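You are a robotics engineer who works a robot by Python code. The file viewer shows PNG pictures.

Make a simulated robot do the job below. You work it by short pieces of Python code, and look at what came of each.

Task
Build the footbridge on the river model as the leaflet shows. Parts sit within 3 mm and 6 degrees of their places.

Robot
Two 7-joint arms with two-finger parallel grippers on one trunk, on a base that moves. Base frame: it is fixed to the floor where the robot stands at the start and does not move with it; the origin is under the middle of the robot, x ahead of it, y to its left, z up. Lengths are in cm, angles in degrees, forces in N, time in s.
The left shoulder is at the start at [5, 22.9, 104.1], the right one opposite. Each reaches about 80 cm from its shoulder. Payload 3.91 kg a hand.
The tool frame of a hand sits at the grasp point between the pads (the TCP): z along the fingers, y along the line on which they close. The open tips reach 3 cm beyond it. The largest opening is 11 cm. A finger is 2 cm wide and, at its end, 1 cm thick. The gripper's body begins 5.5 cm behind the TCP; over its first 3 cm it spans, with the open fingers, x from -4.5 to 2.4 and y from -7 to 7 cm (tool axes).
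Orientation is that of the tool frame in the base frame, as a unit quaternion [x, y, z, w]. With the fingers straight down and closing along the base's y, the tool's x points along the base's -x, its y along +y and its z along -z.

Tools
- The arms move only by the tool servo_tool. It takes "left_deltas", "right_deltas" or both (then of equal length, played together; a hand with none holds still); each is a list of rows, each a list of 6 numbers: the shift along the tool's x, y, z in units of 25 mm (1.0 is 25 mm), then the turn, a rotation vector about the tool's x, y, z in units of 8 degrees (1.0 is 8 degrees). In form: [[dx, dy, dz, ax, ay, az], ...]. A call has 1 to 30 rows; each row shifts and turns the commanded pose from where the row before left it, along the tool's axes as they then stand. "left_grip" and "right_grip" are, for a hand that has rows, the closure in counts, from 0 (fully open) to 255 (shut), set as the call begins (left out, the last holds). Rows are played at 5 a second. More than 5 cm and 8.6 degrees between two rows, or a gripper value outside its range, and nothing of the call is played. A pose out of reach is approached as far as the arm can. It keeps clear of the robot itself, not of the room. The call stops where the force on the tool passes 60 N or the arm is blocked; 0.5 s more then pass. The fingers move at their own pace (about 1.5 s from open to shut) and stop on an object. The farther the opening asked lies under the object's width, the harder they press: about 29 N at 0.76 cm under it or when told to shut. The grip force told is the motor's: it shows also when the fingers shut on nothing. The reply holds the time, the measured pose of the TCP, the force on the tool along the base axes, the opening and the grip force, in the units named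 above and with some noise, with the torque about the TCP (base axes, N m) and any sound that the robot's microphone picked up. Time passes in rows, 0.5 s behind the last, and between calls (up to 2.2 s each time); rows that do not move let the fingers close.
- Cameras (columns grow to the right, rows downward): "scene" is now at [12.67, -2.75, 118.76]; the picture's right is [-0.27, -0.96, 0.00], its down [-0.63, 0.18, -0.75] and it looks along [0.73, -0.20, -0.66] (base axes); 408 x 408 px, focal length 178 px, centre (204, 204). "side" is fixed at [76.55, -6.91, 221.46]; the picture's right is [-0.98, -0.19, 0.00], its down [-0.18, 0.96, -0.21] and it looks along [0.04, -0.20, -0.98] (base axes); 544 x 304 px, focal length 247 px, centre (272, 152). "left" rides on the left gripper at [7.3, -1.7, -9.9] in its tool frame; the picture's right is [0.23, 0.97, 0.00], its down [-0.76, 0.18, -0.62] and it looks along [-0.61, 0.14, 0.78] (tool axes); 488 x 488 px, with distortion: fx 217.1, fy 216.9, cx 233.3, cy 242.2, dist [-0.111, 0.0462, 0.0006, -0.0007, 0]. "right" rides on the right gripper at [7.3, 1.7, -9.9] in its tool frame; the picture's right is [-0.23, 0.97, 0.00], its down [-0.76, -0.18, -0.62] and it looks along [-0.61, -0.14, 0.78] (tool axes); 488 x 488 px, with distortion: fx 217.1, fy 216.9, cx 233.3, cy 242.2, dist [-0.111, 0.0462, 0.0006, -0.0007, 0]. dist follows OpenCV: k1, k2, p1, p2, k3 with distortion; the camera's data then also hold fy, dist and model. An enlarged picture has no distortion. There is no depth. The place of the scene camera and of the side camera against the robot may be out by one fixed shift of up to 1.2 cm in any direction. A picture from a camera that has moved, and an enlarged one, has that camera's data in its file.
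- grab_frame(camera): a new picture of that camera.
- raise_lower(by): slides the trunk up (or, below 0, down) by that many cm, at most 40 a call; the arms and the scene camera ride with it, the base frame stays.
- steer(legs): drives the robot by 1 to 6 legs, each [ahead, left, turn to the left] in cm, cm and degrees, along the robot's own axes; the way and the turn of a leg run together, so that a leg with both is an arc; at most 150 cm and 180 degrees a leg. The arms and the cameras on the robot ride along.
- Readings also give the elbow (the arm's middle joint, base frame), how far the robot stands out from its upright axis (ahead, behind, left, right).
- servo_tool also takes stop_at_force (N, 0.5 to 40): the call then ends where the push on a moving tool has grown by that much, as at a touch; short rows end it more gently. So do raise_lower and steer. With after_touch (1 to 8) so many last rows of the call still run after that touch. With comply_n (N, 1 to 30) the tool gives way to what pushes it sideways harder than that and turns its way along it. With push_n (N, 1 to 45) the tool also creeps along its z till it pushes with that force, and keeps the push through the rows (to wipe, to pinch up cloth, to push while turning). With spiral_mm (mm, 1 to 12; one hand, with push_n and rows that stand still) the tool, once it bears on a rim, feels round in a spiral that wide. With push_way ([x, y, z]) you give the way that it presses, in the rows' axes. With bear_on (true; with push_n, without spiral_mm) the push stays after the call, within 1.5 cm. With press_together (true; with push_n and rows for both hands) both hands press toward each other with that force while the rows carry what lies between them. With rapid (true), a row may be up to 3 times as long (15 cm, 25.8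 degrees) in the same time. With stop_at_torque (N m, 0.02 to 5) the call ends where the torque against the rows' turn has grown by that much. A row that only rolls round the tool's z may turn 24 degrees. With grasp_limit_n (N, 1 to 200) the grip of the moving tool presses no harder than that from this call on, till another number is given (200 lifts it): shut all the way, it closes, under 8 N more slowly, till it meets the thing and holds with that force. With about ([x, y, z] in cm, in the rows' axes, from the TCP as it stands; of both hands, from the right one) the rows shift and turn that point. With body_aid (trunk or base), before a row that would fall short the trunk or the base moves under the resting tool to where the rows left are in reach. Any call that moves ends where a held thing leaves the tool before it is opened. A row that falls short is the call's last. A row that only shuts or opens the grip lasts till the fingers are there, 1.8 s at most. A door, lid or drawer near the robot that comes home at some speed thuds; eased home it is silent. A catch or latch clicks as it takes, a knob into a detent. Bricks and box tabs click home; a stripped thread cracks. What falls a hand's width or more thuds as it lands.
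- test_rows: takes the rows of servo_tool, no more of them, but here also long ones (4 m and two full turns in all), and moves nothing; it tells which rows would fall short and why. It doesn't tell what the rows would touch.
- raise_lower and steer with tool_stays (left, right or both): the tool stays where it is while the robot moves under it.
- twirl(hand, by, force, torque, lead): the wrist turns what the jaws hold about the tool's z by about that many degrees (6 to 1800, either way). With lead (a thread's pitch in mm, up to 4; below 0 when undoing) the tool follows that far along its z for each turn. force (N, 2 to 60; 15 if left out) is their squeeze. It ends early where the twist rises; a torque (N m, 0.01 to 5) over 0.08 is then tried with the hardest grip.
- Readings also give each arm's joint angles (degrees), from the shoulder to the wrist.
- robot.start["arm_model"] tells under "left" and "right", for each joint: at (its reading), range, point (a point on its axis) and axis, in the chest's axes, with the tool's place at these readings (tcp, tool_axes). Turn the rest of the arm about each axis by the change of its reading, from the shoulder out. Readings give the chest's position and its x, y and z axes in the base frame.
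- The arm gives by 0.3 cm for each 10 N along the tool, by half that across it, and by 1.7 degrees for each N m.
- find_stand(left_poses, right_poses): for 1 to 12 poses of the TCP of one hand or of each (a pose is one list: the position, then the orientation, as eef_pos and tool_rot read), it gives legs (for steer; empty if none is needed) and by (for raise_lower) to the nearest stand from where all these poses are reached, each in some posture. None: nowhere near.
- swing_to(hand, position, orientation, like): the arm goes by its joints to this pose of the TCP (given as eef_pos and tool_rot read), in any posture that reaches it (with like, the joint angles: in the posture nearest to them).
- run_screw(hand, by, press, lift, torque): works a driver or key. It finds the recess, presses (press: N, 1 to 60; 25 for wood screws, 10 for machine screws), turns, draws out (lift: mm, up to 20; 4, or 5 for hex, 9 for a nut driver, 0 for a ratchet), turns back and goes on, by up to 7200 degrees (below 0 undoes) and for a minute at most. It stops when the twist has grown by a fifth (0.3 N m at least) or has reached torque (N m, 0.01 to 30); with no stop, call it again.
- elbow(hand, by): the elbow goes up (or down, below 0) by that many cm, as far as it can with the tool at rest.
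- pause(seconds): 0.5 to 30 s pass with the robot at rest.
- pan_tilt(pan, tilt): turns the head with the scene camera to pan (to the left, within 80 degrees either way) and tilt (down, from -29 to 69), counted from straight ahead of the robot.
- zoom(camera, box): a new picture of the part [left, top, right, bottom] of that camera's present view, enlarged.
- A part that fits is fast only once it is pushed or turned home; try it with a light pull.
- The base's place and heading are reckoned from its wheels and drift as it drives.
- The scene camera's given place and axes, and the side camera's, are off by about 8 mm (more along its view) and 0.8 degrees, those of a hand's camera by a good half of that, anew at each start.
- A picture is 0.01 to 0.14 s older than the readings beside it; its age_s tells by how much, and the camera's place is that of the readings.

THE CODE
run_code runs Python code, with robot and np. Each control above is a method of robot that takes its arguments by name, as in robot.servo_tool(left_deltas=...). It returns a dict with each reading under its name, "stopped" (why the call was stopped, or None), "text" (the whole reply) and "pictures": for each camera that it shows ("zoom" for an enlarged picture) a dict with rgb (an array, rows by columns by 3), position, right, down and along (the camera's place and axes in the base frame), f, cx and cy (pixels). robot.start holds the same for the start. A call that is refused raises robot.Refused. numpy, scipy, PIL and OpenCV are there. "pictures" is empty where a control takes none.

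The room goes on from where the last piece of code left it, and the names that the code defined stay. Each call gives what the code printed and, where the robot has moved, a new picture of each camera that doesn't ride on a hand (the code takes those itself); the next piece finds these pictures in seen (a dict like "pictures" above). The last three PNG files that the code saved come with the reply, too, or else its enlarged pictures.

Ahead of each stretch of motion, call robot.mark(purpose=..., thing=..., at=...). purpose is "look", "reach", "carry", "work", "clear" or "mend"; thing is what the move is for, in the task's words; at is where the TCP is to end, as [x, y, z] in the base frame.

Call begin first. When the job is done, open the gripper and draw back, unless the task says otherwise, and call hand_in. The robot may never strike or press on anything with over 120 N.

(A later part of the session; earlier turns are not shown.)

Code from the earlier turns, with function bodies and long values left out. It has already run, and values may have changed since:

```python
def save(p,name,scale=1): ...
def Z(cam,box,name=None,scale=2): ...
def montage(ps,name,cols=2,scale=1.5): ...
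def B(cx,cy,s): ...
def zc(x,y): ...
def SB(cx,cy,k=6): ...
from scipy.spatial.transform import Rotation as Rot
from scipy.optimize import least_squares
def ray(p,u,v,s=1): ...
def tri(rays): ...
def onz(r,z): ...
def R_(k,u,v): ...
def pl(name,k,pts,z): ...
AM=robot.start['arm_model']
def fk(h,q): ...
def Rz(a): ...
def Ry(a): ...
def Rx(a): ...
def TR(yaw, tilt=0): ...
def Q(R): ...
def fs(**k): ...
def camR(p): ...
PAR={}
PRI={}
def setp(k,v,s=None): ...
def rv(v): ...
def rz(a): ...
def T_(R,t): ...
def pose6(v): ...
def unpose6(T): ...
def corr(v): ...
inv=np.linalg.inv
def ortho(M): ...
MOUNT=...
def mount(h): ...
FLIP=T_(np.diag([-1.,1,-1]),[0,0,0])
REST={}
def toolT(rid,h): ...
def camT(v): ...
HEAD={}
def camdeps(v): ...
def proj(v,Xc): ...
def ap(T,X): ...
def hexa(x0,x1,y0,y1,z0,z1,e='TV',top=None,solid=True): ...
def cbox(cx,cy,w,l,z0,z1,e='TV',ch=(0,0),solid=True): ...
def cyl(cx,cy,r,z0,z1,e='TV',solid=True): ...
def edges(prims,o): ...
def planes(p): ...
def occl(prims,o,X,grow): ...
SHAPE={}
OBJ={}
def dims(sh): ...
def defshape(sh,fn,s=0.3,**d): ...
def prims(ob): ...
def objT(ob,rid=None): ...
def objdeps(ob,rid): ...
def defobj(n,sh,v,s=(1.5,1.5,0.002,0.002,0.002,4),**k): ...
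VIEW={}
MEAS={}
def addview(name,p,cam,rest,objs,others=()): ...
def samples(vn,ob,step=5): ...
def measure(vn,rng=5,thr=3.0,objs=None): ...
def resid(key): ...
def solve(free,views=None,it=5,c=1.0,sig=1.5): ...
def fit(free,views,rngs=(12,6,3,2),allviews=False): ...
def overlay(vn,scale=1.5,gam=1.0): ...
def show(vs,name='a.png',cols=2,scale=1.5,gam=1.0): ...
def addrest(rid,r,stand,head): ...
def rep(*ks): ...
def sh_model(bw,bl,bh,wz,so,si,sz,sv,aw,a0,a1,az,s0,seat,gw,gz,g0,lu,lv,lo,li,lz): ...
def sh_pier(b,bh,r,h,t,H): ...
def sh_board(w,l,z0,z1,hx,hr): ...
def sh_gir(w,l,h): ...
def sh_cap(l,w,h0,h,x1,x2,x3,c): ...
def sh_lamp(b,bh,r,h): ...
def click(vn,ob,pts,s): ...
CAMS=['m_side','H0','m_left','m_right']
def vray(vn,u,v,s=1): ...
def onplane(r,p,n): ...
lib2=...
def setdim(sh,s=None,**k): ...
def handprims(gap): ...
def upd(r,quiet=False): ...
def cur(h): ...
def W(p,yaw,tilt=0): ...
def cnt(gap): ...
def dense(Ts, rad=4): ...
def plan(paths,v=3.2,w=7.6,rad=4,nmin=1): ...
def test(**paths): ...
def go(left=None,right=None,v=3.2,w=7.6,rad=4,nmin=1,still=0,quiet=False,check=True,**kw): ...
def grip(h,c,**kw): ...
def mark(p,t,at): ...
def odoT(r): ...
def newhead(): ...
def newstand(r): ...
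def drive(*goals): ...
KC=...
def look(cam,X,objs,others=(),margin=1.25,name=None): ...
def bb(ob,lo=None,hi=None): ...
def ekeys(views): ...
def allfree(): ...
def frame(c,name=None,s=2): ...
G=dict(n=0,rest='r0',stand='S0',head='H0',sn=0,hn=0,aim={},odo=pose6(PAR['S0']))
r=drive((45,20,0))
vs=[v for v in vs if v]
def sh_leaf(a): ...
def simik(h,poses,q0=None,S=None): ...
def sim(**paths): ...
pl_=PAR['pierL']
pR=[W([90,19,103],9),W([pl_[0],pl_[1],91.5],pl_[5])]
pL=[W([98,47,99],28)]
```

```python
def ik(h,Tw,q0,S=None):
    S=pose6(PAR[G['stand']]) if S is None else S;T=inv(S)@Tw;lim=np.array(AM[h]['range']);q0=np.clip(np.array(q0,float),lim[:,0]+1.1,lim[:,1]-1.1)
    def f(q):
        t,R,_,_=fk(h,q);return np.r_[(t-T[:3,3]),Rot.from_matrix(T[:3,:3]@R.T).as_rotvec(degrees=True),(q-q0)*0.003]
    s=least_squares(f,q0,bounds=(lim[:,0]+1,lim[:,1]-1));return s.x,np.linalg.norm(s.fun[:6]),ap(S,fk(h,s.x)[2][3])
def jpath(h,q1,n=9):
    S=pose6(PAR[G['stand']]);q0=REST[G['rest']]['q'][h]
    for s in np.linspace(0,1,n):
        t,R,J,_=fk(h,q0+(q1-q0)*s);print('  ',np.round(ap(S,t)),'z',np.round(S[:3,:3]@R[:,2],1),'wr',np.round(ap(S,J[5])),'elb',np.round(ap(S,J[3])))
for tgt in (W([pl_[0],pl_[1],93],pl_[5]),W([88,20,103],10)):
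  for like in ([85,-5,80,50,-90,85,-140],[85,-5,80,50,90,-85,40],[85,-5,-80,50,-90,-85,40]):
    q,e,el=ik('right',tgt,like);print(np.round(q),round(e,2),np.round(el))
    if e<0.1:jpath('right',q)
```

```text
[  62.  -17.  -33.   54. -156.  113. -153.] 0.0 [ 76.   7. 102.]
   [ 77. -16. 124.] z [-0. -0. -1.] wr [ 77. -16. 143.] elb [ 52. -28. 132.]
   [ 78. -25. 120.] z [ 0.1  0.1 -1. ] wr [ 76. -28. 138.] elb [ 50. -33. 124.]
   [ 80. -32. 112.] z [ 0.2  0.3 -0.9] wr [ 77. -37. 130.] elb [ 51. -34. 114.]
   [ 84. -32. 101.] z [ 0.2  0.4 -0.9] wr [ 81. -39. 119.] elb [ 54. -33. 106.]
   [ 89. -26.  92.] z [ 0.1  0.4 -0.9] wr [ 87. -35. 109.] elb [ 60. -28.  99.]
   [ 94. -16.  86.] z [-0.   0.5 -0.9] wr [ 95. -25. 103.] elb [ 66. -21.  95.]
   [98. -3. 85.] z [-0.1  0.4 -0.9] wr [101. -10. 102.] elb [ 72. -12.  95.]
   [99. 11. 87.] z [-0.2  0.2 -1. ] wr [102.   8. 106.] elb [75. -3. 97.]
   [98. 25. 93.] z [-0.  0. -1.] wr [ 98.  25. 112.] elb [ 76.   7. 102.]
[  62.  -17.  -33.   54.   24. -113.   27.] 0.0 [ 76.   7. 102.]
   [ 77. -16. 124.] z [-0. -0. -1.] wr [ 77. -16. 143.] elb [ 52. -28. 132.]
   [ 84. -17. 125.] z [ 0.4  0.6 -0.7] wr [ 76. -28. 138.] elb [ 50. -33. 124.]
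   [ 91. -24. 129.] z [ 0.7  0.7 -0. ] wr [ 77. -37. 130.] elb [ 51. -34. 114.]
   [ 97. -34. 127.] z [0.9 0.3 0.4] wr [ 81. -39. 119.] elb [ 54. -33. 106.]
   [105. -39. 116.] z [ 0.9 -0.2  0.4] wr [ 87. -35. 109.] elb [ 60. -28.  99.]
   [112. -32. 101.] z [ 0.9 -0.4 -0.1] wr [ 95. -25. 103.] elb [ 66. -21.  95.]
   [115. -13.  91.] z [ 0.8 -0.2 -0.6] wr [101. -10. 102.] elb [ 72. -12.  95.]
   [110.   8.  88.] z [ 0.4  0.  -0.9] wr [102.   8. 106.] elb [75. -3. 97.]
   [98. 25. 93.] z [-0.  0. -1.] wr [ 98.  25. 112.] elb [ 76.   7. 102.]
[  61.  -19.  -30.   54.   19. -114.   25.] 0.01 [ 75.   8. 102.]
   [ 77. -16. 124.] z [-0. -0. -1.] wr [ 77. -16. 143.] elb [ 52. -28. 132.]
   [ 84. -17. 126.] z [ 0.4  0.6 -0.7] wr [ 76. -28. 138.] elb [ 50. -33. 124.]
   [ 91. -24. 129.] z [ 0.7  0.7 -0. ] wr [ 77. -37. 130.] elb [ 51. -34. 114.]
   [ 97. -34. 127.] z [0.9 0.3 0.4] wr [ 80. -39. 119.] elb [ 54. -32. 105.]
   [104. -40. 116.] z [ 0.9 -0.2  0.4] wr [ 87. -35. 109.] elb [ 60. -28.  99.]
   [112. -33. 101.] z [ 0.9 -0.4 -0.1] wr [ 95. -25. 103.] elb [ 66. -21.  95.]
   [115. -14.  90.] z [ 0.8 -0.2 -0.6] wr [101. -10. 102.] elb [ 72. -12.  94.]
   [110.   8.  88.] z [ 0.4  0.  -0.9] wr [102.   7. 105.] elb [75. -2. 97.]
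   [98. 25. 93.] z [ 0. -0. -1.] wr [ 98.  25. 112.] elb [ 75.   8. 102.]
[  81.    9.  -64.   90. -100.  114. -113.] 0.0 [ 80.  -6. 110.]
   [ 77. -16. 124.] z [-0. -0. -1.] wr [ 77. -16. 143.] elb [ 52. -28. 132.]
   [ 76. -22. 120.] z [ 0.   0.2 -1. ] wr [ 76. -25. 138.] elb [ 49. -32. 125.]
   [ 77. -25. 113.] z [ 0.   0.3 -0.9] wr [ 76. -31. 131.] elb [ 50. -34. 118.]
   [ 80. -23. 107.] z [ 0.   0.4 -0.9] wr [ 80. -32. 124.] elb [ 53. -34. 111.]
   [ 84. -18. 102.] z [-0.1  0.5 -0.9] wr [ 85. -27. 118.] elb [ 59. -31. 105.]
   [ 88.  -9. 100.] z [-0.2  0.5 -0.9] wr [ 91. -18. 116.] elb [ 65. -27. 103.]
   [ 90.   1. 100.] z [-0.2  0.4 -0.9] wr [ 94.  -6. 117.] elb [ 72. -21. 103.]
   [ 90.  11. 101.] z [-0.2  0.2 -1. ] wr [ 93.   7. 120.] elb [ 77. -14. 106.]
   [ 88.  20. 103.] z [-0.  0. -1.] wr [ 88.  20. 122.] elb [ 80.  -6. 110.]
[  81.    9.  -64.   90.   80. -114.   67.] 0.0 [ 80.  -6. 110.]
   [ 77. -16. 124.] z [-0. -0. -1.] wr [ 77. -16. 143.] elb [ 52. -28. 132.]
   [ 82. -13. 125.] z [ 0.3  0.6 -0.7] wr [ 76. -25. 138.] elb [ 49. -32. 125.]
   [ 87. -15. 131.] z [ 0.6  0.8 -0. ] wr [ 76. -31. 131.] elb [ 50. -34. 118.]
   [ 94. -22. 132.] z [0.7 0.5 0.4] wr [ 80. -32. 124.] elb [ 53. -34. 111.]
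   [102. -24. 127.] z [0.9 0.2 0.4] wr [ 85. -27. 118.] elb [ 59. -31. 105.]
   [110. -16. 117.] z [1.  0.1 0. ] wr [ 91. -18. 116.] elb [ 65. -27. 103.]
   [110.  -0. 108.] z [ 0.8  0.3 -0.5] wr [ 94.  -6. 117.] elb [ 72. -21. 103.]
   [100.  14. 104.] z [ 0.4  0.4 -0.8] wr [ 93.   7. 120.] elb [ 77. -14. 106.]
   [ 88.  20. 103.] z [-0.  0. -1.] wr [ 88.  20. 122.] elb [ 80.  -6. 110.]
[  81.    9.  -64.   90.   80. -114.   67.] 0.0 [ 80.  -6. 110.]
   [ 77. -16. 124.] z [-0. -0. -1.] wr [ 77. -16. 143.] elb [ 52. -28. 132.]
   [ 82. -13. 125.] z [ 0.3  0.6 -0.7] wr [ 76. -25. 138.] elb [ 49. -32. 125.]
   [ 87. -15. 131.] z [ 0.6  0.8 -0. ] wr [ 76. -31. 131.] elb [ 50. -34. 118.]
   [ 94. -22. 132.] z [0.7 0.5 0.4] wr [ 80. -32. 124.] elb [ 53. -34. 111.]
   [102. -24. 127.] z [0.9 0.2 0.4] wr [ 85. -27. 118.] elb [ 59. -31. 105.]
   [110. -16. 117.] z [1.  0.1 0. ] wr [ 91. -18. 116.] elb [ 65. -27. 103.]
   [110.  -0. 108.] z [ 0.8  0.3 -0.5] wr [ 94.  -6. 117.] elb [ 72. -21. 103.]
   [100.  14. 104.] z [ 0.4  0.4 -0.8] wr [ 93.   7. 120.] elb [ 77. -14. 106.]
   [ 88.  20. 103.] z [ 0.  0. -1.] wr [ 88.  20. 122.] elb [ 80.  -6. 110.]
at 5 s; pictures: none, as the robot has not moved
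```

```python
lib3=r'''
def spheres(h,q,gap,S=None):
    S=pose6(PAR[G['stand']]) if S is None else S;t,R,J,_=fk(h,q);T=S@T_(R,t);J=ap(S,J);L=[]
    for s in np.linspace(.4,1,4):L.append((J[1]+(J[3]-J[1])*s,6.5 if s==1 else 5,'upper'))
    for s in np.linspace(.15,1,8):L.append((J[3]+(J[5]-J[3])*s,4.8,'fore'))
    for z in(-15,-12.5):L.append((ap(T,[0,0,z]),4.2,'wrist'))
    for y in(-3.3,0,3.3):L.append((ap(T,[0,y,-8]),3,'body'))
    L.append((ap(T,[-4.2,0,-9]),2.5,'box'));L.append((ap(T,MOUNT[h][:3,3]+[.7,0,-.9]),2.6,'cam'))
    for s in(-1,1):
        for z in(2,0,-2,-4,-6):L.append((ap(T,[0,s*(gap/2+.5),z]),1.05,'finger'))
    return np.array([l[0] for l in L]),np.array([l[1] for l in L]),[l[2] for l in L]
def clear(h,qs,gap,ignore=(),qo=None,S=None,top=5):
    best={};o='left' if h=='right' else 'right'
    for i,q in enumerate(qs):
        C,Rr,Nn=spheres(h,q,gap,S);D={}
        D['table']=np.hypot(np.maximum(0,58-C[:,0]),np.maximum(0,C[:,2]-80))-Rr
        D['wallR']=C[:,1]+115.4+(C[:,0]-89)*0.015-Rr;D['wallB']=121-C[:,0]-Rr
        for ob in LIVE:
            if ob in ignore or OBJ[ob].get('held'):continue
            X=ap(inv(objT(ob)),C);D[ob]=np.min([(X@N.T-d).max(1) for N,d in(planes(p) for p in prims(ob) if p['solid'])],0)-Rr
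        C2,R2,_=spheres(o,REST[G['rest']]['q'][o] if qo is None else qo[min(i,len(qo)-1)],8,S)
        D['otherarm']=(np.linalg.norm(C[:,None]-C2[None],axis=2)-R2[None]).min(1)-Rr
        for k,d in D.items():
            j=d.argmin()
            if k not in best or d[j]<best[k][0]:best[k]=(round(float(d[j]),1),Nn[j],i)
    print('  clear',h,sorted(best.items(),key=lambda x:x[1][0])[:top])
def sim(gaps={},ignore=(),v=3.2,rad=4,**paths):
    rows,ps=plan(paths,v=v,rad=rad);O={h:simik(h,ps[h]) for h in ps}
    for h,o in O.items():
        for i in sorted(set(np.linspace(0,len(o)-1,4).astype(int)))[1:]:print(h,i,np.round(ps[h][i][:3,3],1),'q',np.round(o[i][0]),'elb',np.round(o[i][1]),'err %.3f'%o[i][2])
        oh='left' if h=='right' else 'right'
        clear(h,[a[0] for a in o],gaps.get(h,REST[G['rest']]['gap'][h]),ignore,[a[0] for a in O[oh]] if oh in O else None)
    print(len(list(rows.values())[0]),robot.test_rows(**{k:x[:30] for k,x in rows.items()})['text'])
'''
open('lib3.py','w').write(lib3);exec(lib3)
LIVE=list(OBJ)
qL=simik('left',plan(dict(left=pL))[1]['left'])[-1][0]
for tgt in (W([84,14,106],8),W([86,18,104],10),W([88,20,103],10),W([84,20,106],10)):
  for like in ([100,10,-90,95,-75,100,-110],[115,10,-105,95,-60,95,-110]):
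    q,e,el=ik('right',tgt,like);print(tgt[:3,3],np.round(q),round(e,2),np.round(el))
    q0=REST[G['rest']]['q']['right'];clear('right',[q0+(q-q0)*s for s in np.linspace(0,1,30)],4.5,qo=[qL])
```

```text
[ 84.  14. 106.] [ 103.   26.  -85.  105.  -76.   97. -108.] 0.0 [ 77. -15. 121.]
  clear right [('leaf', (6.9, 'box', 21)), ('model', (10.7, 'upper', 18)), ('lamp', (14.7, 'finger', 25)), ('pierL', (16.1, 'finger', 24)), ('girL', (20.4, 'finger', 20))]
[ 84.  14. 106.] [ 117.   25. -101.  105.  -66.   85. -112.] 0.0 [ 75. -15. 127.]
  clear right [('leaf', (7.7, 'box', 20)), ('model', (12.2, 'upper', 16)), ('lamp', (15.1, 'finger', 23)), ('pierL', (16.3, 'finger', 29)), ('otherarm', (20.6, 'body', 29))]
[ 86.  18. 104.] [ 101.   18.  -87.   97.  -79.   95. -111.] 0.0 [ 79. -11. 120.]
  clear right [('leaf', (3.6, 'box', 21)), ('model', (9.4, 'upper', 18)), ('lamp', (12.2, 'finger', 25)), ('pierL', (14.2, 'finger', 24)), ('otherarm', (16.0, 'body', 29))]
[ 86.  18. 104.] [ 114.   17. -102.   97.  -68.   83. -114.] 0.0 [ 77. -10. 126.]
  clear right [('leaf', (4.5, 'box', 20)), ('model', (10.8, 'upper', 16)), ('lamp', (12.8, 'finger', 23)), ('pierL', (14.3, 'finger', 29)), ('otherarm', (16.0, 'body', 29))]
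[ 88.  20. 103.] [ 100.   14.  -88.   90.  -80.   94. -113.] 0.0 [ 79.  -9. 120.]
  clear right [('leaf', (1.2, 'box', 21)), ('model', (8.6, 'upper', 18)), ('lamp', (10.3, 'finger', 23)), ('pierL', (13.0, 'finger', 24)), ('otherarm', (13.4, 'body', 29))]
[ 88.  20. 103.] [ 112.   13. -103.   90.  -68.   82. -117.] 0.0 [ 78.  -8. 125.]
  clear right [('leaf', (2.2, 'box', 20)), ('model', (10.0, 'upper', 16)), ('lamp', (11.1, 'finger', 29)), ('pierL', (13.3, 'finger', 29)), ('otherarm', (13.4, 'body', 29))]
[ 84.  20. 106.] [ 103.   15.  -85.   98.  -76.   96. -106.] 0.0 [ 79.  -9. 121.]
  clear right [('leaf', (4.9, 'box', 20)), ('model', (9.3, 'upper', 17)), ('lamp', (13.0, 'finger', 23)), ('otherarm', (15.1, 'body', 29)), ('pierL', (16.0, 'finger', 22))]
[ 84.  20. 106.] [ 116.   15. -100.   98.  -65.   84. -111.] 0.0 [ 77.  -9. 127.]
  clear right [('leaf', (5.9, 'box', 19)), ('model', (10.8, 'upper', 16)), ('lamp', (14.0, 'finger', 24)), ('otherarm', (15.1, 'body', 29)), ('pierL', (16.3, 'finger', 29))]
at 5 s; pictures: none, as the robot has not moved
```

```python
mark('reach','pier cap',pL[-1])
r=go(left=pL,right=[cur('right')],v=4.2,left_grip=cnt(8),right_grip=cnt(4.2))
tgt=W([84,14,106],8);q,e,el=ik('right',tgt,[110,26,-93,105,-71,91,-110])
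mark('reach','pier',[pl_[0],pl_[1],85.2])
def toodo(T): return G['odo']@inv(pose6(PAR[G['stand']]))@T
To=toodo(tgt)
r=upd(robot.swing_to(hand='right',position=To[:3,3].tolist(),orientation=Q(To[:3,:3]),like=q.tolist()))
pR=[W([94,23,95],12),W([pl_[0],pl_[1],91],pl_[5])]
sim(right=pR)
```

```text
r3 t 7.8 stopped None chest [44.31, 19.94, 114.02] {"left joints allow a turn about the tool's z of": [50.0, -300.0], "right joints allow a turn about the tool's z of": [340.0, -20.0]}
  left [98.   47.05 99.02  0.07 -0.07 27.86] read [98.24, 47.03, 98.92] F [0.4, -0.9, 0.2] gap 7.98 0.1 elb [72.78, 62.49, 120.13] q [106.3, 43.7, -108.4, 81.0, -77.4, 85.1, -117.0]
  right [ 76.81 -15.55 123.57   0.04   0.01  -0.38] read [76.99, -15.53, 123.49] F [0.2, -0.1, -0.5] gap 4.2 0.1 elb [51.5, -28.32, 132.21] q [-3.1, 123.7, 34.6, 101.7, -48.6, 107.8, -149.8]
  miss left [0.   0.05 0.02] [ 0.1  -0.03 -0.14]
  miss right [ 0.02 -0.02  0.03] [ 0.05 -0.05 -0.07]
Traceback (most recent call last):
  File "code22", line 7, in <module>
    r=upd(robot.swing_to(hand='right',position=To[:3,3].tolist(),orientation=Q(To[:3,:3]),like=q.tolist()))
          ~~~~~~~~~~~~~~^^^^^^^^^^^^^^^^^^^^^^^^^^^^^^^^^^^^^^^^^^^^^^^^^^^^^^^^^^^^^^^^^^^^^^^^^^^^^^^^^^
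Refused: it found no way there; nothing moved
at 8 s; pictures: scene, side
```

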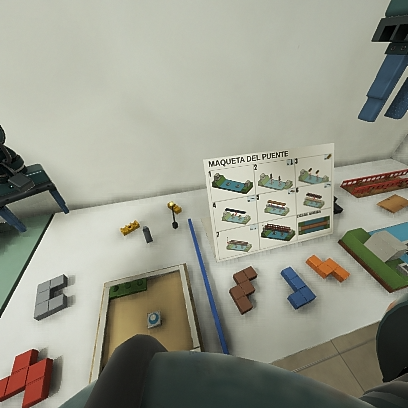

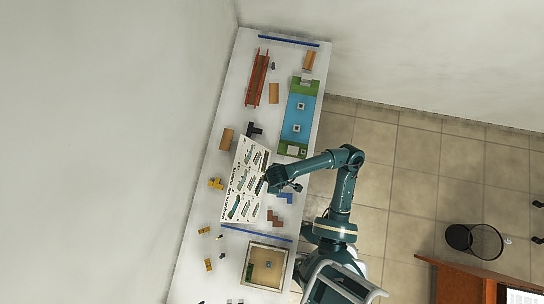

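```python
jpath('right',q,11)
q0=REST[G['rest']]['q']['right']
for tg in (W([80,5,110],0),W([82,10,108],0),W([78,10,104],0),W([82,14,100],8),W([80,0,112],0)):
  for like in ([110,26,-93,105,-71,91,-110],[125,26,-110,105,-60,91,-110],[95,26,-75,105,-85,105,-110]):
    q,e,el=ik('right',tg,like);S=pose6(PAR[G['stand']]);qs=[q0+(q-q0)*s for s in np.linspace(0,1,30)]
    X=np.array([ap(S,fk('right',a)[0]) for a in qs]);d=X[-1]-X[0];t=np.clip((X-X[0])@d/(d@d),0,1)
    print(tg[:3,3],np.round(q),round(e,2),'dev %.1f sink %.1f'%(np.linalg.norm(X-X[0]-t[:,None]*d,axis=1).max(),min(X[0,2],X[-1,2])-X[:,2].min()))
    clear('right',qs,4.2,top=3)
```

```text
[ 77. -16. 124.] z [-0.  0. -1.] wr [ 77. -16. 143.] elb [ 52. -28. 132.]
   [ 76. -20. 121.] z [ 0.1  0.1 -1. ] wr [ 75. -23. 140.] elb [ 49. -31. 127.]
   [ 76. -22. 117.] z [ 0.1  0.3 -1. ] wr [ 75. -28. 135.] elb [ 48. -33. 122.]
   [ 78. -21. 113.] z [ 0.1  0.4 -0.9] wr [ 76. -30. 130.] elb [ 50. -34. 117.]
   [ 80. -18. 110.] z [ 0.1  0.5 -0.8] wr [ 79. -28. 126.] elb [ 53. -34. 113.]
   [ 83. -13. 108.] z [-0.   0.6 -0.8] wr [ 83. -24. 123.] elb [ 57. -33. 110.]
   [ 85.  -7. 107.] z [-0.1  0.6 -0.8] wr [ 86. -18. 123.] elb [ 63. -31. 109.]
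   [ 86.   0. 107.] z [-0.1  0.5 -0.8] wr [ 88. -10. 123.] elb [ 68. -28. 111.]
   [ 85.   6. 107.] z [-0.2  0.4 -0.9] wr [ 88.  -1. 124.] elb [ 72. -24. 114.]
   [ 85.  11. 107.] z [-0.1  0.2 -1. ] wr [ 87.   7. 125.] elb [ 75. -20. 118.]
   [ 84.  14. 106.] z [ 0.  0. -1.] wr [ 84.  14. 125.] elb [ 76. -15. 124.]
[ 80.   5. 110.] [ 116.   44.  -90.  117.  -65.   97. -105.] 0.0 dev 10.8 sink 0.0
  clear right [('leaf', (13.6, 'box', 21)), ('model', (14.5, 'upper', 17)), ('pierL', (20.3, 'finger', 29))]
[ 80.   5. 110.] [ 130.   42. -106.  117.  -59.   88. -110.] 0.0 dev 10.1 sink 0.0
  clear right [('leaf', (13.7, 'box', 20)), ('model', (15.2, 'upper', 16)), ('pierL', (20.3, 'finger', 29))]
[ 80.   5. 110.] [  98.   41.  -70.  117.  -72.  110. -100.] 0.0 dev 11.9 sink 1.0
  clear right [('model', (12.5, 'upper', 19)), ('leaf', (13.3, 'box', 22)), ('pierL', (20.3, 'finger', 29))]
[ 82.  10. 108.] [ 113.   34.  -92.  112.  -68.   93. -102.] 0.0 dev 12.0 sink 0.0
  clear right [('leaf', (10.4, 'box', 21)), ('model', (13.0, 'upper', 17)), ('lamp', (17.3, 'finger', 27))]
[ 82.  10. 108.] [ 126.   32. -107.  112.  -61.   83. -107.] 0.0 dev 11.0 sink 0.0
  clear right [('leaf', (10.8, 'box', 20)), ('model', (13.8, 'upper', 16)), ('lamp', (17.5, 'finger', 25))]
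[ 82.  10. 108.] [ 96.  32. -73. 112. -77. 107. -98.] 0.0 dev 13.4 sink 0.9
  clear right [('leaf', (9.8, 'box', 22)), ('model', (10.8, 'upper', 19)), ('lamp', (17.2, 'finger', 28))]
[ 78.  10. 104.] [111.  36. -94. 122. -71.  88. -95.] 0.0 dev 11.6 sink 0.0
  clear right [('leaf', (11.5, 'box', 20)), ('model', (13.0, 'upper', 18)), ('lamp', (18.4, 'box', 29))]
[ 78.  10. 104.] [ 124.   34. -108.  122.  -65.   77.  -99.] 0.0 dev 10.6 sink 0.0
  clear right [('leaf', (11.9, 'box', 19)), ('model', (13.8, 'upper', 16)), ('lamp', (18.4, 'box', 29))]
[ 78.  10. 104.] [ 93.  34. -75. 122. -79. 103. -91.] 0.0 dev 13.1 sink 0.0
  clear right [('model', (10.6, 'upper', 20)), ('leaf', (11.0, 'box', 21)), ('lamp', (18.1, 'box', 25))]
[ 82.  14. 100.] [ 105.   27.  -97.  112.  -78.   85. -104.] 0.0 dev 13.8 sink 0.0
  clear right [('leaf', (6.4, 'box', 21)), ('model', (11.0, 'upper', 18)), ('lamp', (14.4, 'box', 29))]
[ 82.  14. 100.] [ 117.   24. -110.  112.  -70.   74. -108.] 0.0 dev 12.5 sink 0.0
  clear right [('leaf', (7.0, 'box', 20)), ('model', (11.9, 'upper', 16)), ('lamp', (14.4, 'box', 29))]
[ 82.  14. 100.] [  88.   26.  -79.  112.  -88.  100. -102.] 0.0 dev 15.7 sink 0.0
  clear right [('leaf', (5.6, 'box', 22)), ('model', (8.4, 'upper', 20)), ('lamp', (13.7, 'body', 26))]
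[ 80.   0. 112.] [ 118.   52.  -89.  117.  -64.  102. -112.] 0.0 dev 10.6 sink 0.9
  clear right [('leaf', (15.3, 'box', 23)), ('model', (15.5, 'upper', 18)), ('pierL', (22.2, 'finger', 28))]
[ 80.   0. 112.] [ 133.   51. -107.  117.  -59.   94. -117.] 0.0 dev 10.2 sink 0.5
  clear right [('leaf', (15.1, 'box', 21)), ('model', (16.1, 'upper', 17)), ('pierL', (22.1, 'finger', 26))]
[ 80.   0. 112.] [ 100.   49.  -67.  117.  -69.  113. -107.] 0.0 dev 11.2 sink 1.5
  clear right [('model', (13.9, 'upper', 20)), ('leaf', (15.2, 'box', 23)), ('pierL', (22.0, 'finger', 25))]
at 8 s; pictures: none, as the robot has not moved
```

```python
def swing(h,tgt,like):
    q,e,el=ik(h,tgt,like);To=toodo(tgt);print(np.round(q),e)
    return upd(robot.swing_to(hand=h,position=[float(x) for x in To[:3,3]],orientation=Q(To[:3,:3]),like=[float(x) for x in q]))
for tg,like in [(W([80,5,111],0),[116,44,-90,117,-65,97,-105]),(W([80,-3,114],0),[120,52,-89,117,-64,102,-112]),(W([80,-10,116],0),[120,55,-89,117,-64,102,-112])]:
    try:
        r=swing('right',tg,like);break
    except robot.Refused as e: print(e)
```

```text
[ 117.   43.  -89.  116.  -64.   98. -105.] 4.75467545673768e-05
r4 t 12.4 stopped None chest [44.27, 20.04, 114.2] {}
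  left [97.99 47.   98.94  0.13 -0.13 27.74] read [98.23, 46.99, 98.94] F [0.5, 0.4, -0.9] gap 7.98 0.1 elb [72.71, 62.69, 120.66] q [106.9, 43.5, -109.5, 81.1, -76.9, 84.5, -117.1]
  right [ 79.94   5.14 110.89  -0.14  -0.26   0.03] read [80.1, 5.19, 110.87] F [0.4, 0.4, 0.1] gap 4.2 0.1 elb [71.19, -22.76, 124.11] q [114.3, 43.1, -86.6, 116.5, -65.2, 99.6, -104.3]
at 12 s; pictures: scene, side
```

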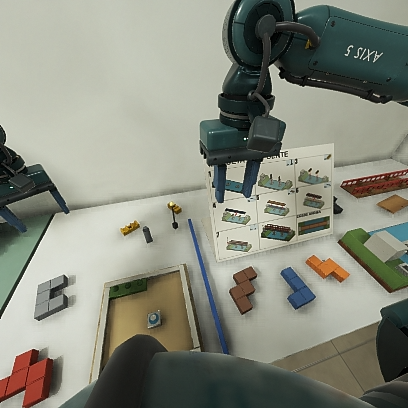

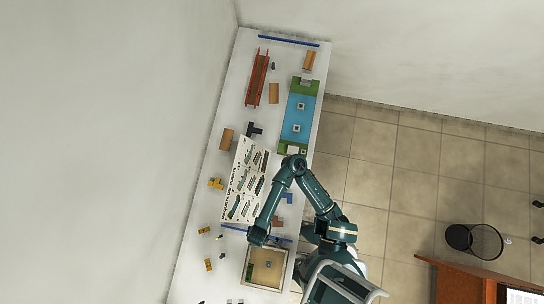

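```python
vs=[look('right',np.r_[bb('pierL'),bb('cap1')],['pierL','cap1'],['leaf','lamp']),look('right',bb('girL',(-1,0,0),(1,20,2)),['girL'],['leaf']),
    look('left',np.r_[bb('pierL'),bb('cap1')],['pierL','cap1','lamp','cap2'])]
vs=[v for v in vs if v]
print(fit(ekeys(vs),vs,rngs=(8,4)));print(fit(allfree(),vs,rngs=(4,2),allviews=True))
pl_=PAR['pierL'];pR=[W([92,21,98],10),W([pl_[0],pl_[1],91],pl_[5])]
sim(right=pR)
r=go(right=pR,still=1)
v2=[look('right',bb('pierL'),['pierL']),look('right',bb('cap1'),['cap1'],['pierL']),look('right',bb('lamp'),['lamp','girL','cap2']),look('scene',bb('pierL',(-3,-3,0),(3,3,12)),['pierL','cap1'])]
print(fit(ekeys(v2),v2,rngs=(12,6)));print(fit(allfree(),v2,rngs=(4,2,2),allviews=True));rep('m_left','m_right',G['stand'],'zt','pierL','d_pier',*ekeys(vs+v2))
show(vs+v2,'a.png',4,0.9);show(v2[:1],'b.png',1,2,0.7)
```

```text
(774, 0.211)
(7840, 0.176)
right 4 [ 84.8  11.5 105.8] q [ 108.   30.  -91.  106.  -73.   93. -108.] elb [ 76. -17. 122.] err 0.000
right 8 [90.8 19.3 99.3] q [ 100.   13.  -95.   86.  -80.   88. -117.] elb [ 79.  -8. 119.] err 0.000
right 13 [98.1 24.8 91. ] q [  90.   -4.  -99.   53.  -85.   83. -136.] elb [ 80.   1. 114.] err 0.000
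  clear right [('pierL', (1.5, 'finger', 13)), ('lamp', (4.0, 'body', 13)), ('leaf', (4.9, 'fore', 12)), ('cap1', (6.2, 'finger', 13)), ('table', (8.0, 'finger', 13))]
13 every row is in reach
r5 t 15.6 stopped None chest [44.25, 19.91, 114.0] {"right joints allow a turn about the tool's z of": [310.0, -30.0]}
  left [98.13 47.07 99.14  0.11 -0.09 27.8 ] read [98.24, 46.99, 98.93] F [0.3, 0.3, -0.2] gap 7.98 0.1 elb [72.93, 62.67, 120.15] q [107.0, 43.5, -109.4, 81.0, -76.8, 84.7, -117.1]
  right [98.01 24.8  91.09  0.12  0.12 13.18] read [98.15, 24.92, 90.77] F [-0.5, -0.1, 0.3] gap 4.2 0.0 elb [80.06, 1.01, 113.41] q [89.7, -4.0, -98.8, 53.3, -84.8, 82.8, -136.5]
  miss right [-0.06  0.04  0.09] [0.09 0.14 0.05]
(878, 0.506)
(8788, 0.182)
m_left [ 0.114 -0.089 -0.447  0.817 -0.256  0.233] sd [0.072 0.056 0.106 0.065 0.073 0.1  ]
m_right [-0.374 -0.092  0.512 -0.005 -0.245 -0.39 ] sd [0.075 0.055 0.107 0.053 0.063 0.094]
S2 [ 44.268  19.945 114.128  -0.016   0.022  -0.341] sd [0.11  0.102 0.08  0.039 0.043 0.076]
zt [80.025] sd [0.127]
pierL [97.926 24.815  0.     0.     0.    13.395] sd [0.136 0.135 0.002 0.002 0.002 0.226]
d_pier b=1.999(0.007) bh=1.334(0.021) r=0.998(0.002) h=5.532(0.015) t=1.008(0.006) H=6.665(0.017)
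e_r4_right [ 0.029 -0.017 -0.039 -0.026 -0.001 -0.034] sd [0.038 0.035 0.04  0.054 0.054 0.045]
e_r5_right [-0.02  -0.03   0.062 -0.013 -0.006  0.012] sd [0.04  0.039 0.039 0.048 0.051 0.045]
e_r4_left [ 0.02  -0.01  -0.02   0.02   0.011  0.019] sd [0.042 0.042 0.043 0.065 0.067 0.063]
at 16 s; pictures: scene, side, a.png, b.png
```

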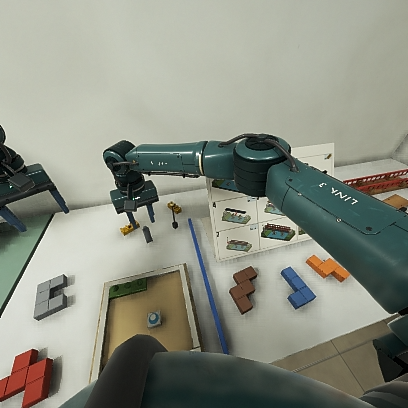

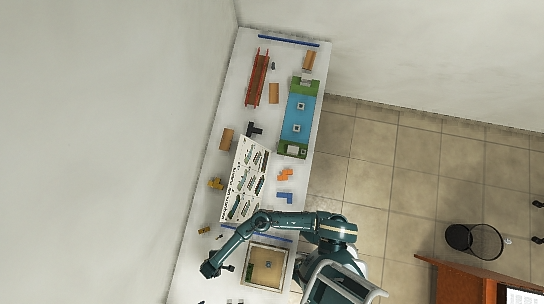

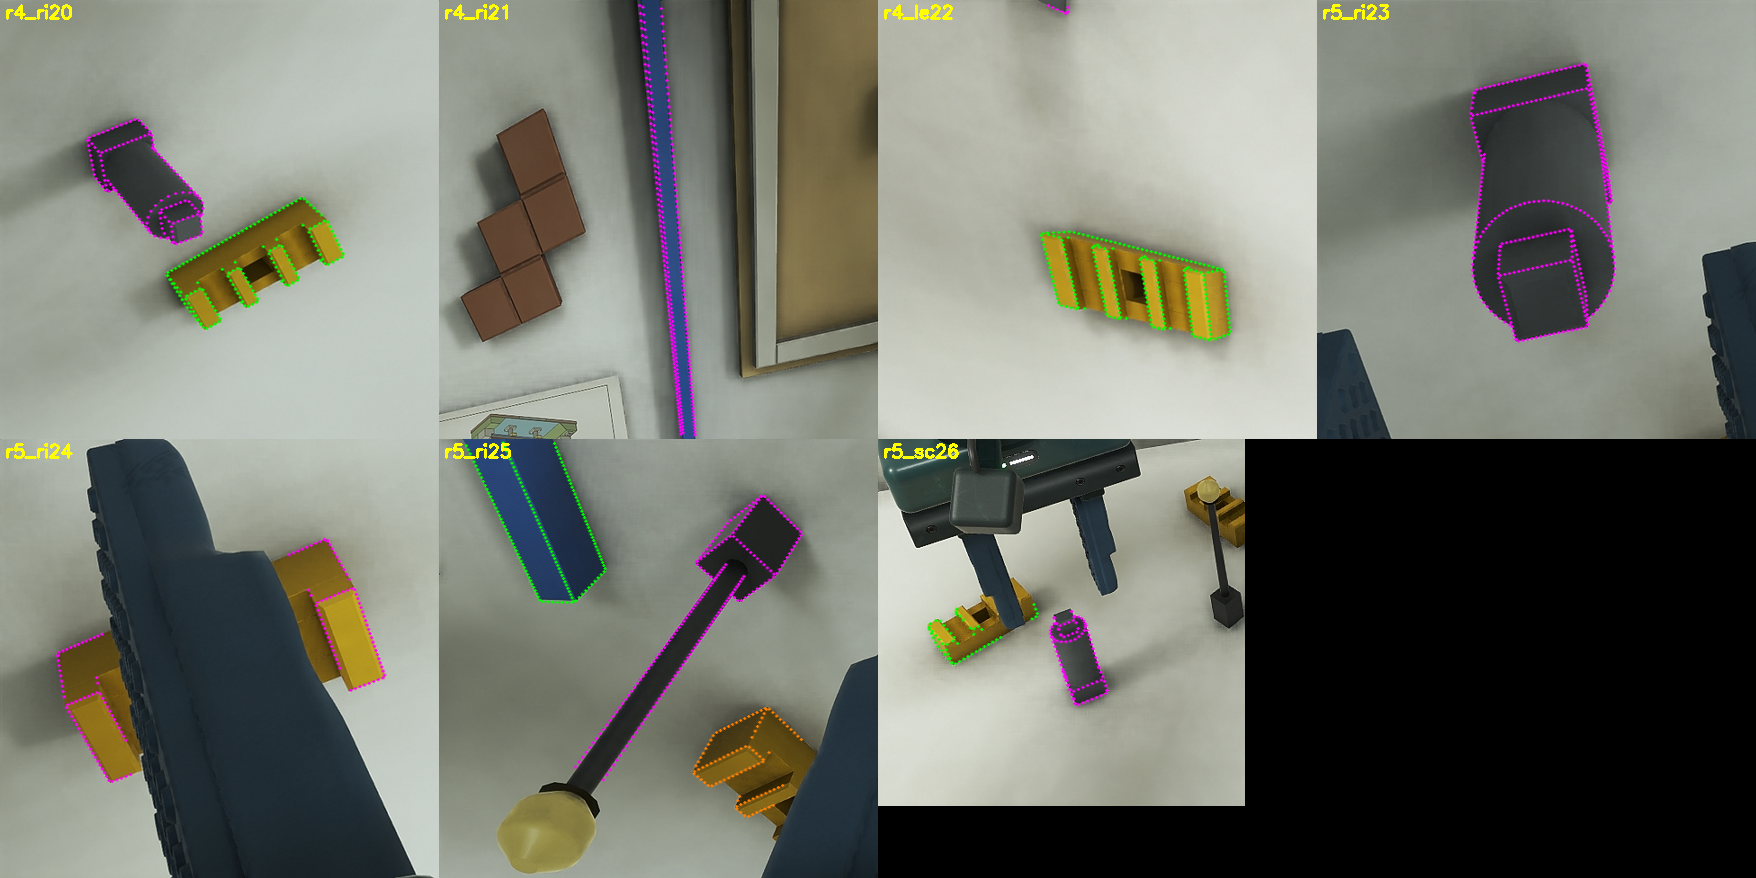

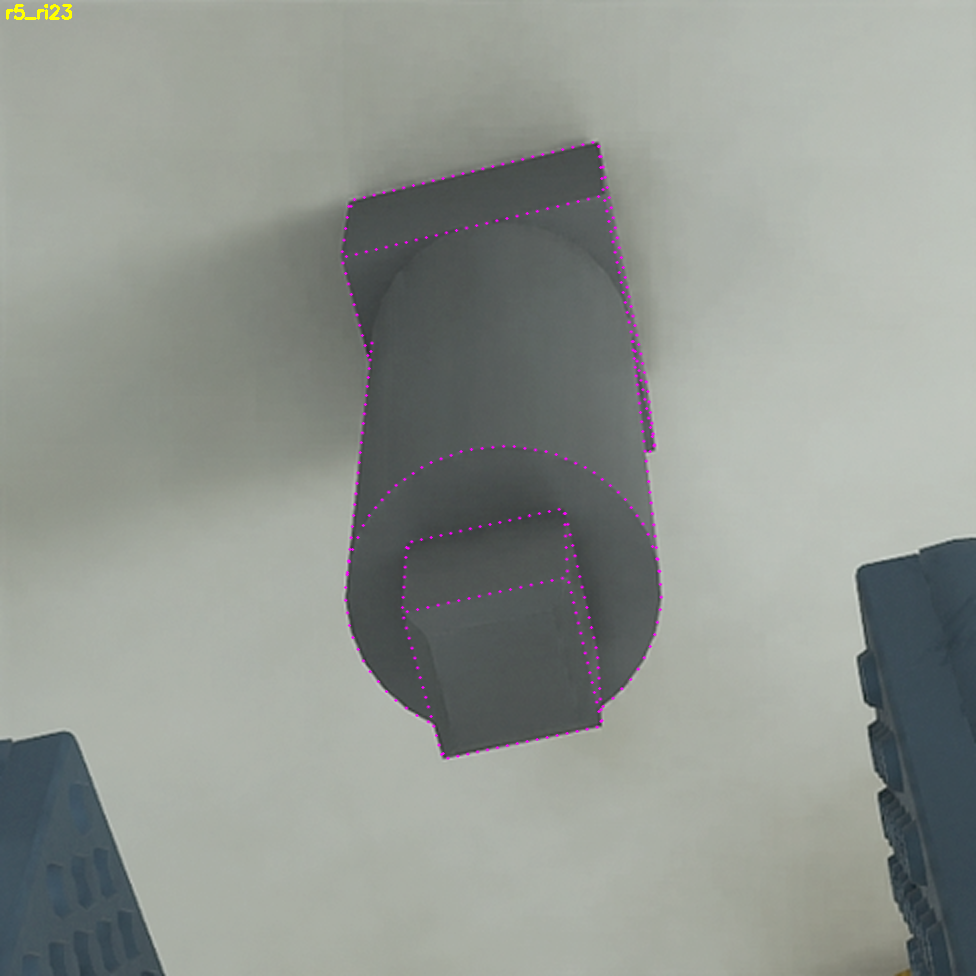

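```python
def cur(h): return toolT(G['rest'],h)
zt=lambda:PAR['zt'][0]
pl_=PAR['pierL'];pR=[W([pl_[0],pl_[1],zt()+5.2],pl_[5])]
sim(right=pR)
r=go(right=pR,v=2)
def attach(ob,h,name=None):
    name=name or ob+'_h';v=unpose6(inv(cur(h)@FLIP)@objT(ob,G['rest']))
    defobj(name,OBJ[ob]['shape'],v,(.15,.2,.08,1.5,1.5,2),held=h)
    if ob in LIVE:LIVE.remove(ob)
    print(name,v);return name
r=grip('right',255,grasp_limit_n=20)
attach('pierL','right')
v3=[look('right',bb('pierL_h'),['pierL_h'])];print(fit(['pierL_h'],v3,rngs=(12,6,3,2)));rep('pierL_h')
show(v3,'a.png',1,2,0.7)
```

```text
right 1 [97.9 24.8 90. ] q [  89.   -4.  -99.   53.  -85.   82. -137.] elb [ 80.   1. 113.] err 0.000
right 2 [97.9 24.8 88.1] q [  87.   -5. -100.   52.  -86.   80. -137.] elb [ 80.   1. 112.] err 0.000
right 4 [97.9 24.8 85.2] q [  84.   -6. -102.   50.  -87.   78. -138.] elb [ 80.   2. 111.] err 0.000
  clear right [('pierL', (0.3, 'finger', 4)), ('table', (2.2, 'finger', 4)), ('lamp', (2.9, 'body', 1)), ('leaf', (3.4, 'fore', 4)), ('cap1', (5.9, 'finger', 4))]
4 every row is in reach
r6 t 17.0 stopped None chest [44.26, 19.91, 114.0] {"right joints allow a turn about the tool's z of": [310.0, -30.0]}
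  left [98.06 47.06 99.08  0.09 -0.06 27.76] read [98.24, 46.99, 98.93] F [0.2, 0.5, -0.2] gap 7.98 0.0 elb [72.93, 62.67, 120.15] q [107.0, 43.5, -109.4, 81.0, -76.8, 84.7, -117.1]
  right [97.85 24.75 85.44  0.04  0.13 13.04] read [97.96, 24.74, 85.43] F [-0.2, 0.1, 0.0] gap 4.2 0.0 elb [80.17, 1.59, 110.62] q [84.2, -5.3, -101.4, 50.3, -87.4, 78.0, -137.5]
  miss right [-0.08 -0.07  0.21] [ 0.01  0.14 -0.35]
r7 t 18.5 stopped None chest [44.25, 19.91, 114.0] {'left_mean force': [0.18, 0.01, -0.06], 'right_mean force': [-0.06, 0.21, 0.28], "right joints allow a turn about the tool's z of": [310.0, -30.0]}
  left [98.06 47.06 99.08  0.09 -0.06 27.76] read [98.23, 46.99, 98.93] F [0.0, 0.1, -0.4] gap 7.98 0.1 elb [72.93, 62.67, 120.15] q [107.0, 43.5, -109.4, 81.0, -76.8, 84.7, -117.1]
  right [97.85 24.75 85.44  0.04  0.13 13.04] read [97.95, 24.74, 85.41] F [0.8, -0.3, -0.5] gap 1.91 17.0 elb [80.17, 1.59, 110.62] q [84.2, -5.3, -101.4, 50.3, -87.4, 78.0, -137.5]
pierL_h [ 0.1029  0.0431 -5.414  -0.0455 -0.1302  0.3507]
(201, 0.184)
pierL_h [ 0.125 -0.034 -5.329 -0.142 -0.184  0.133] sd [0.01  0.008 0.021 0.073 0.096 0.274]
at 19 s; pictures: scene, side, a.png
```

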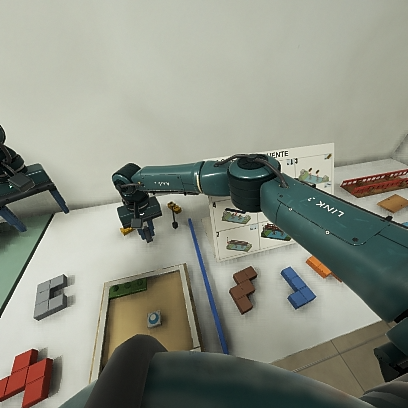

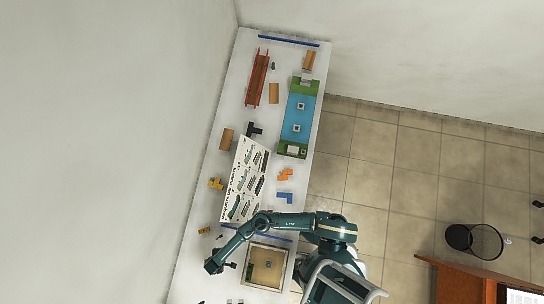

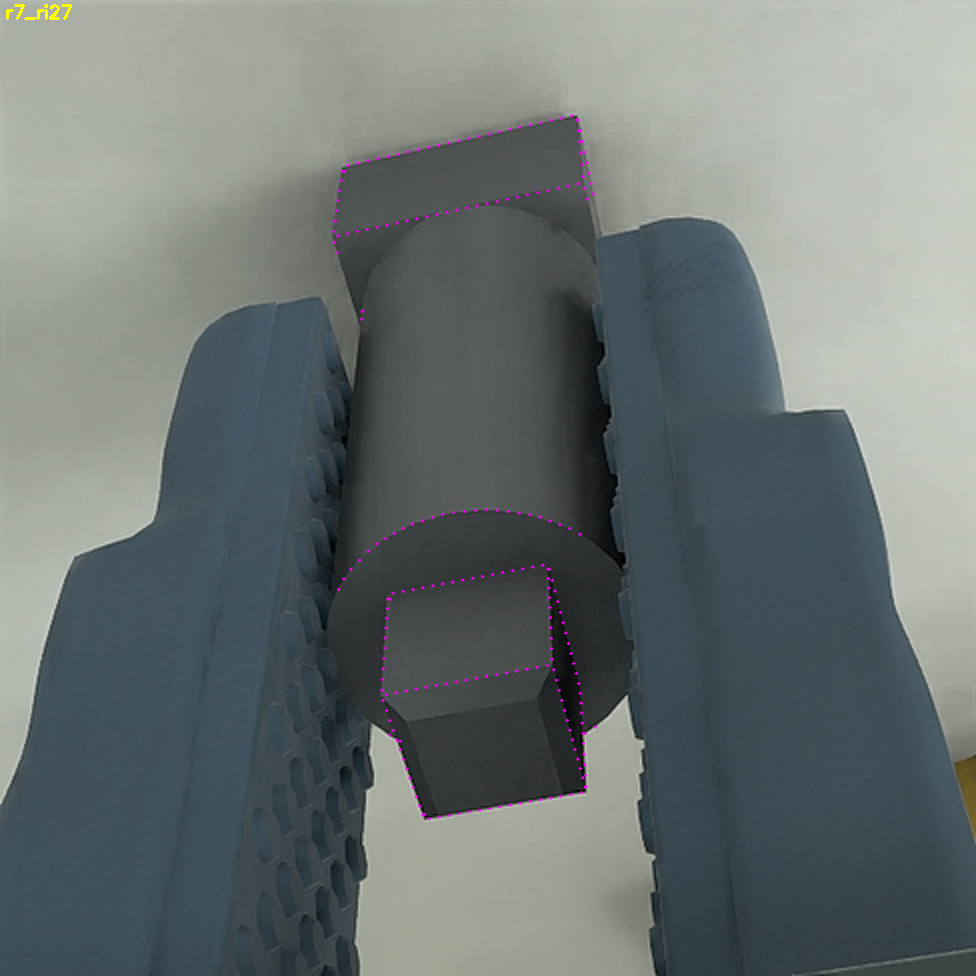

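```python
c=cur('right')[:3,3];cp=PAR['cap1']
pR=[W(c+[-0.5,0,6],13),W([91,22,98],5),W([79,10.6,101],-21)]
pL=[W([101,44,97],28),W([cp[0],cp[1],87],cp[5]-90)]
sim(right=pR,left=pL,v=4)
```

```text
right 3 [95.7 24.  93.1] q [  92.    1.  -98.   64.  -84.   84. -128.] elb [ 80.  -2. 115.] err 0.000
right 6 [87.6 18.8 98.8] q [ 100.   16.  -95.   94.  -81.   87. -101.] elb [ 79. -10. 119.] err 0.000
right 10 [ 79.   10.6 101. ] q [105.  35. -94. 122. -77.  87. -73.] elb [ 75. -19. 121.] err 0.001
  clear right [('table', (2.4, 'finger', 0)), ('lamp', (2.9, 'body', 0)), ('leaf', (3.5, 'fore', 0)), ('otherarm', (4.8, 'body', 4)), ('cap1', (6.3, 'finger', 0))]
left 3 [101.   43.2  96.4] q [ 102.   35. -109.   72.  -77.   82. -117.] elb [ 76.  59. 119.] err 0.000
left 6 [102.9  37.2  91.8] q [  97.   24. -109.   64.  -77.   78. -114.] elb [ 78.  54. 117.] err 0.000
left 10 [104.6  30.9  87. ] q [  90.   11. -109.   50.  -77.   75. -115.] elb [ 80.  47. 113.] err 0.001
  clear left [('cap1', (2.1, 'finger', 10)), ('table', (4.0, 'finger', 10)), ('otherarm', (4.8, 'cam', 4)), ('lamp', (7.2, 'cam', 10)), ('cap2', (10.1, 'body', 10))]
10 every row is in reach
at 19 s; pictures: scene, side
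```

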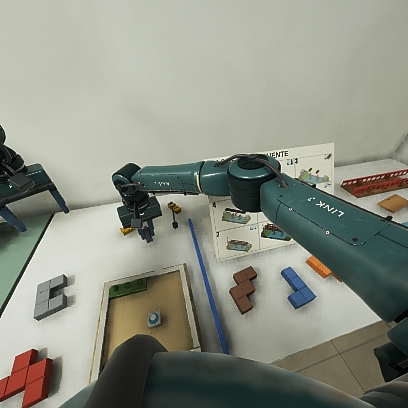

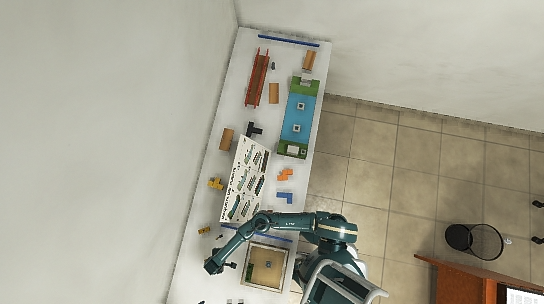

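```python
pL=[W([104,46,94],28),W([cp[0],cp[1],86.8],cp[5]-90)]
mark('reach','pier cap',[cp[0],cp[1],83.3])
r=go(right=pR,left=pL,v=3.5)
def refine(vs,first=(),r1=(12,6),r2=(3,2)):
    vs=[v for v in vs if v]
    a=fit(ekeys(vs)+list(first),vs,rngs=r1);b=fit(allfree(),vs,rngs=r2,allviews=True)
    print(a,b,[(v,round(float(np.median(np.abs(np.concatenate([resid(k) for k in MEAS if k[0]==v]+[np.zeros(1)])))),2)) for v in vs]);return vs
v2=refine([look('left',bb('cap1'),['cap1']),look('left',bb('lamp'),['lamp','girL']),look('right',bb('pierL_h'),['pierL_h'])],['pierL_h'])
rep('m_left','m_right','cap1','d_cap','pierL_h',*ekeys(v2))
show(v2,'a.png',3,1.2,0.8)
```

```text
r8 t 21.2 stopped None chest [44.26, 19.92, 114.0] {"left joints allow a turn about the tool's z of": [50.0, -290.0], "right joints allow a turn about the tool's z of": [280.0, -100.0]}
  left [104.71  30.96  86.8    0.07   0.17  28.82] read [104.83, 30.86, 86.73] F [-0.1, -0.1, -0.1] gap 7.98 0.0 elb [80.34, 46.84, 112.86] q [88.8, 11.2, -107.9, 48.7, -78.6, 75.8, -114.6]
  right [ 79.1   10.56 100.9   -0.09  -0.16 -20.8 ] read [79.1, 10.41, 100.73] F [-0.2, 0.0, -0.7] gap 1.91 17.1 elb [74.8, -19.12, 121.0] q [105.4, 34.7, -94.7, 121.4, -77.2, 87.1, -73.7]
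  miss left [0.07 0.07 0.  ] [-0.02  0.18  0.38]
  miss right [ 0.1  -0.04 -0.1 ] [-0.14 -0.11  0.2 ]
out of view left
(199, 0.305) (9184, 0.181) [('r8_le28', 0.0), ('r8_ri29', 0.16)]
m_left [ 0.11  -0.088 -0.395  0.81  -0.253  0.236] sd [0.069 0.055 0.08  0.065 0.073 0.099]
m_right [-0.37  -0.088  0.573 -0.011 -0.248 -0.384] sd [0.067 0.053 0.067 0.053 0.063 0.092]
cap1 [104.651  30.891   0.      0.      0.    118.43 ] sd [0.144 0.144 0.002 0.002 0.002 0.14 ]
d_cap l=5.982(0.010) w=2.389(0.008) h0=1.297(0.300) h=1.874(0.009) x1=0.596(0.006) x2=1.153(0.012) x3=2.236(0.011) c=0.006(0.011)
pierL_h [ 0.122 -0.029 -5.379 -0.14  -0.206  0.136] sd [0.07  0.055 0.065 0.074 0.124 0.208]
e_r8_right [ 0.  0.  0.  0.  0. -0.] sd [0.05 0.05 0.05 0.07 0.07 0.07]
e_r8_left [0. 0. 0. 0. 0. 0.] sd [0.05 0.05 0.05 0.07 0.07 0.07]
at 21 s; pictures: scene, side, a.png
```

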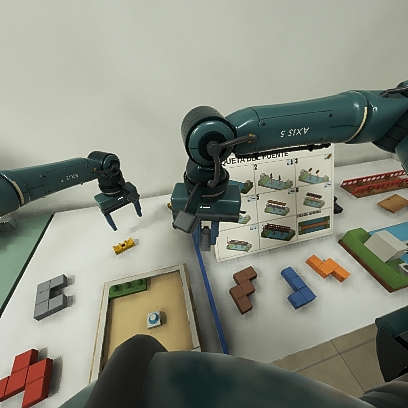

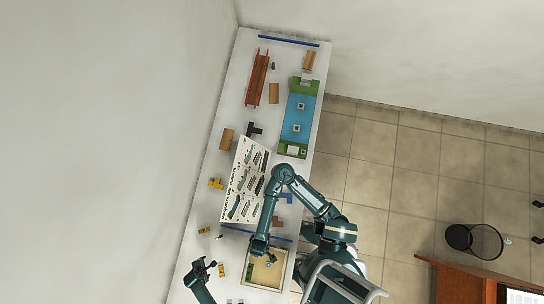

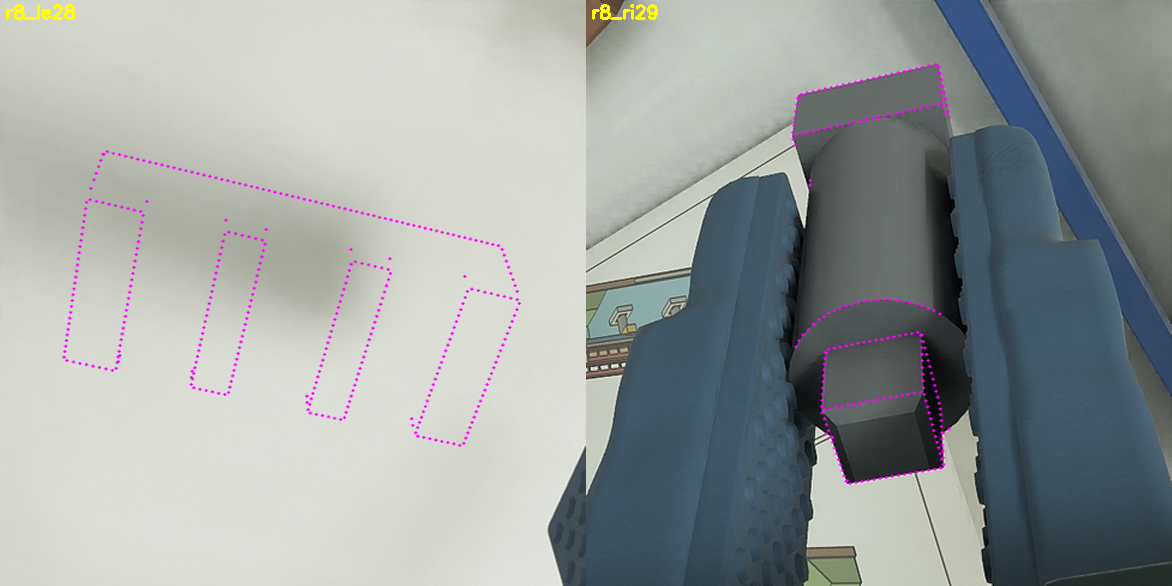

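```python
print(G['r']['text'])
del VIEW['r8_le28'];MEAS.pop(('r8_le28','cap1'),None)
pa=Z('scene',B(145,230,90),'a.png',2);pb=Z('side',SB(222,255),'b.png',2);frame('left','c.png',2)
addview('r8_sc',pa,'scene','r8',['lamp','cap2']);addview('r8_si',pb,'side','r8',['lamp','cap2'])
```

```text
t: 21.2
left_eef_pos: [104.83, 30.86, 86.73]
left_tool_rot: [-0.249, 0.968, -0.001, -0.001]
left_ft_force: [-0.1, -0.1, -0.1]
left_wrist_torque: [0.0, -0.01, -0.01]
left_finger_gap: 7.98
left_gripper_force: 0.0
left_joint angles: [88.8, 11.2, -107.9, 48.7, -78.6, 75.8, -114.6]
left_elbow: [80.34, 46.84, 112.86]
right_eef_pos: [79.1, 10.41, 100.73]
right_tool_rot: [0.18, 0.984, 0.0, 0.001]
right_ft_force: [-0.2, 0.0, -0.7]
right_wrist_torque: [-0.01, 0.01, 0.0]
right_finger_gap: 1.91
right_gripper_force: 17.1
right_joint angles: [105.4, 34.7, -94.7, 121.4, -77.2, 87.1, -73.7]
right_elbow: [74.8, -19.12, 121.0]
left joints allow a turn about the tool's z of: [50.0, -290.0]
right joints allow a turn about the tool's z of: [280.0, -100.0]
trunk travel left (down, up): [-36.1, 14.2]
robot x, y, heading: [44.19, 19.69, 0.0]
stands out: [65.2, 29.5, 34.2, 44.8]
chest position: [44.26, 19.92, 114.0]
chest axes: [[1.0, -0.0052, 0.0], [0.0052, 1.0, -0.0001], [0.0, 0.0001, 1.0]]
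head pan, tilt: [-15.8, 41.0]
at 21 s; pictures: a.png, b.png, c.png
```

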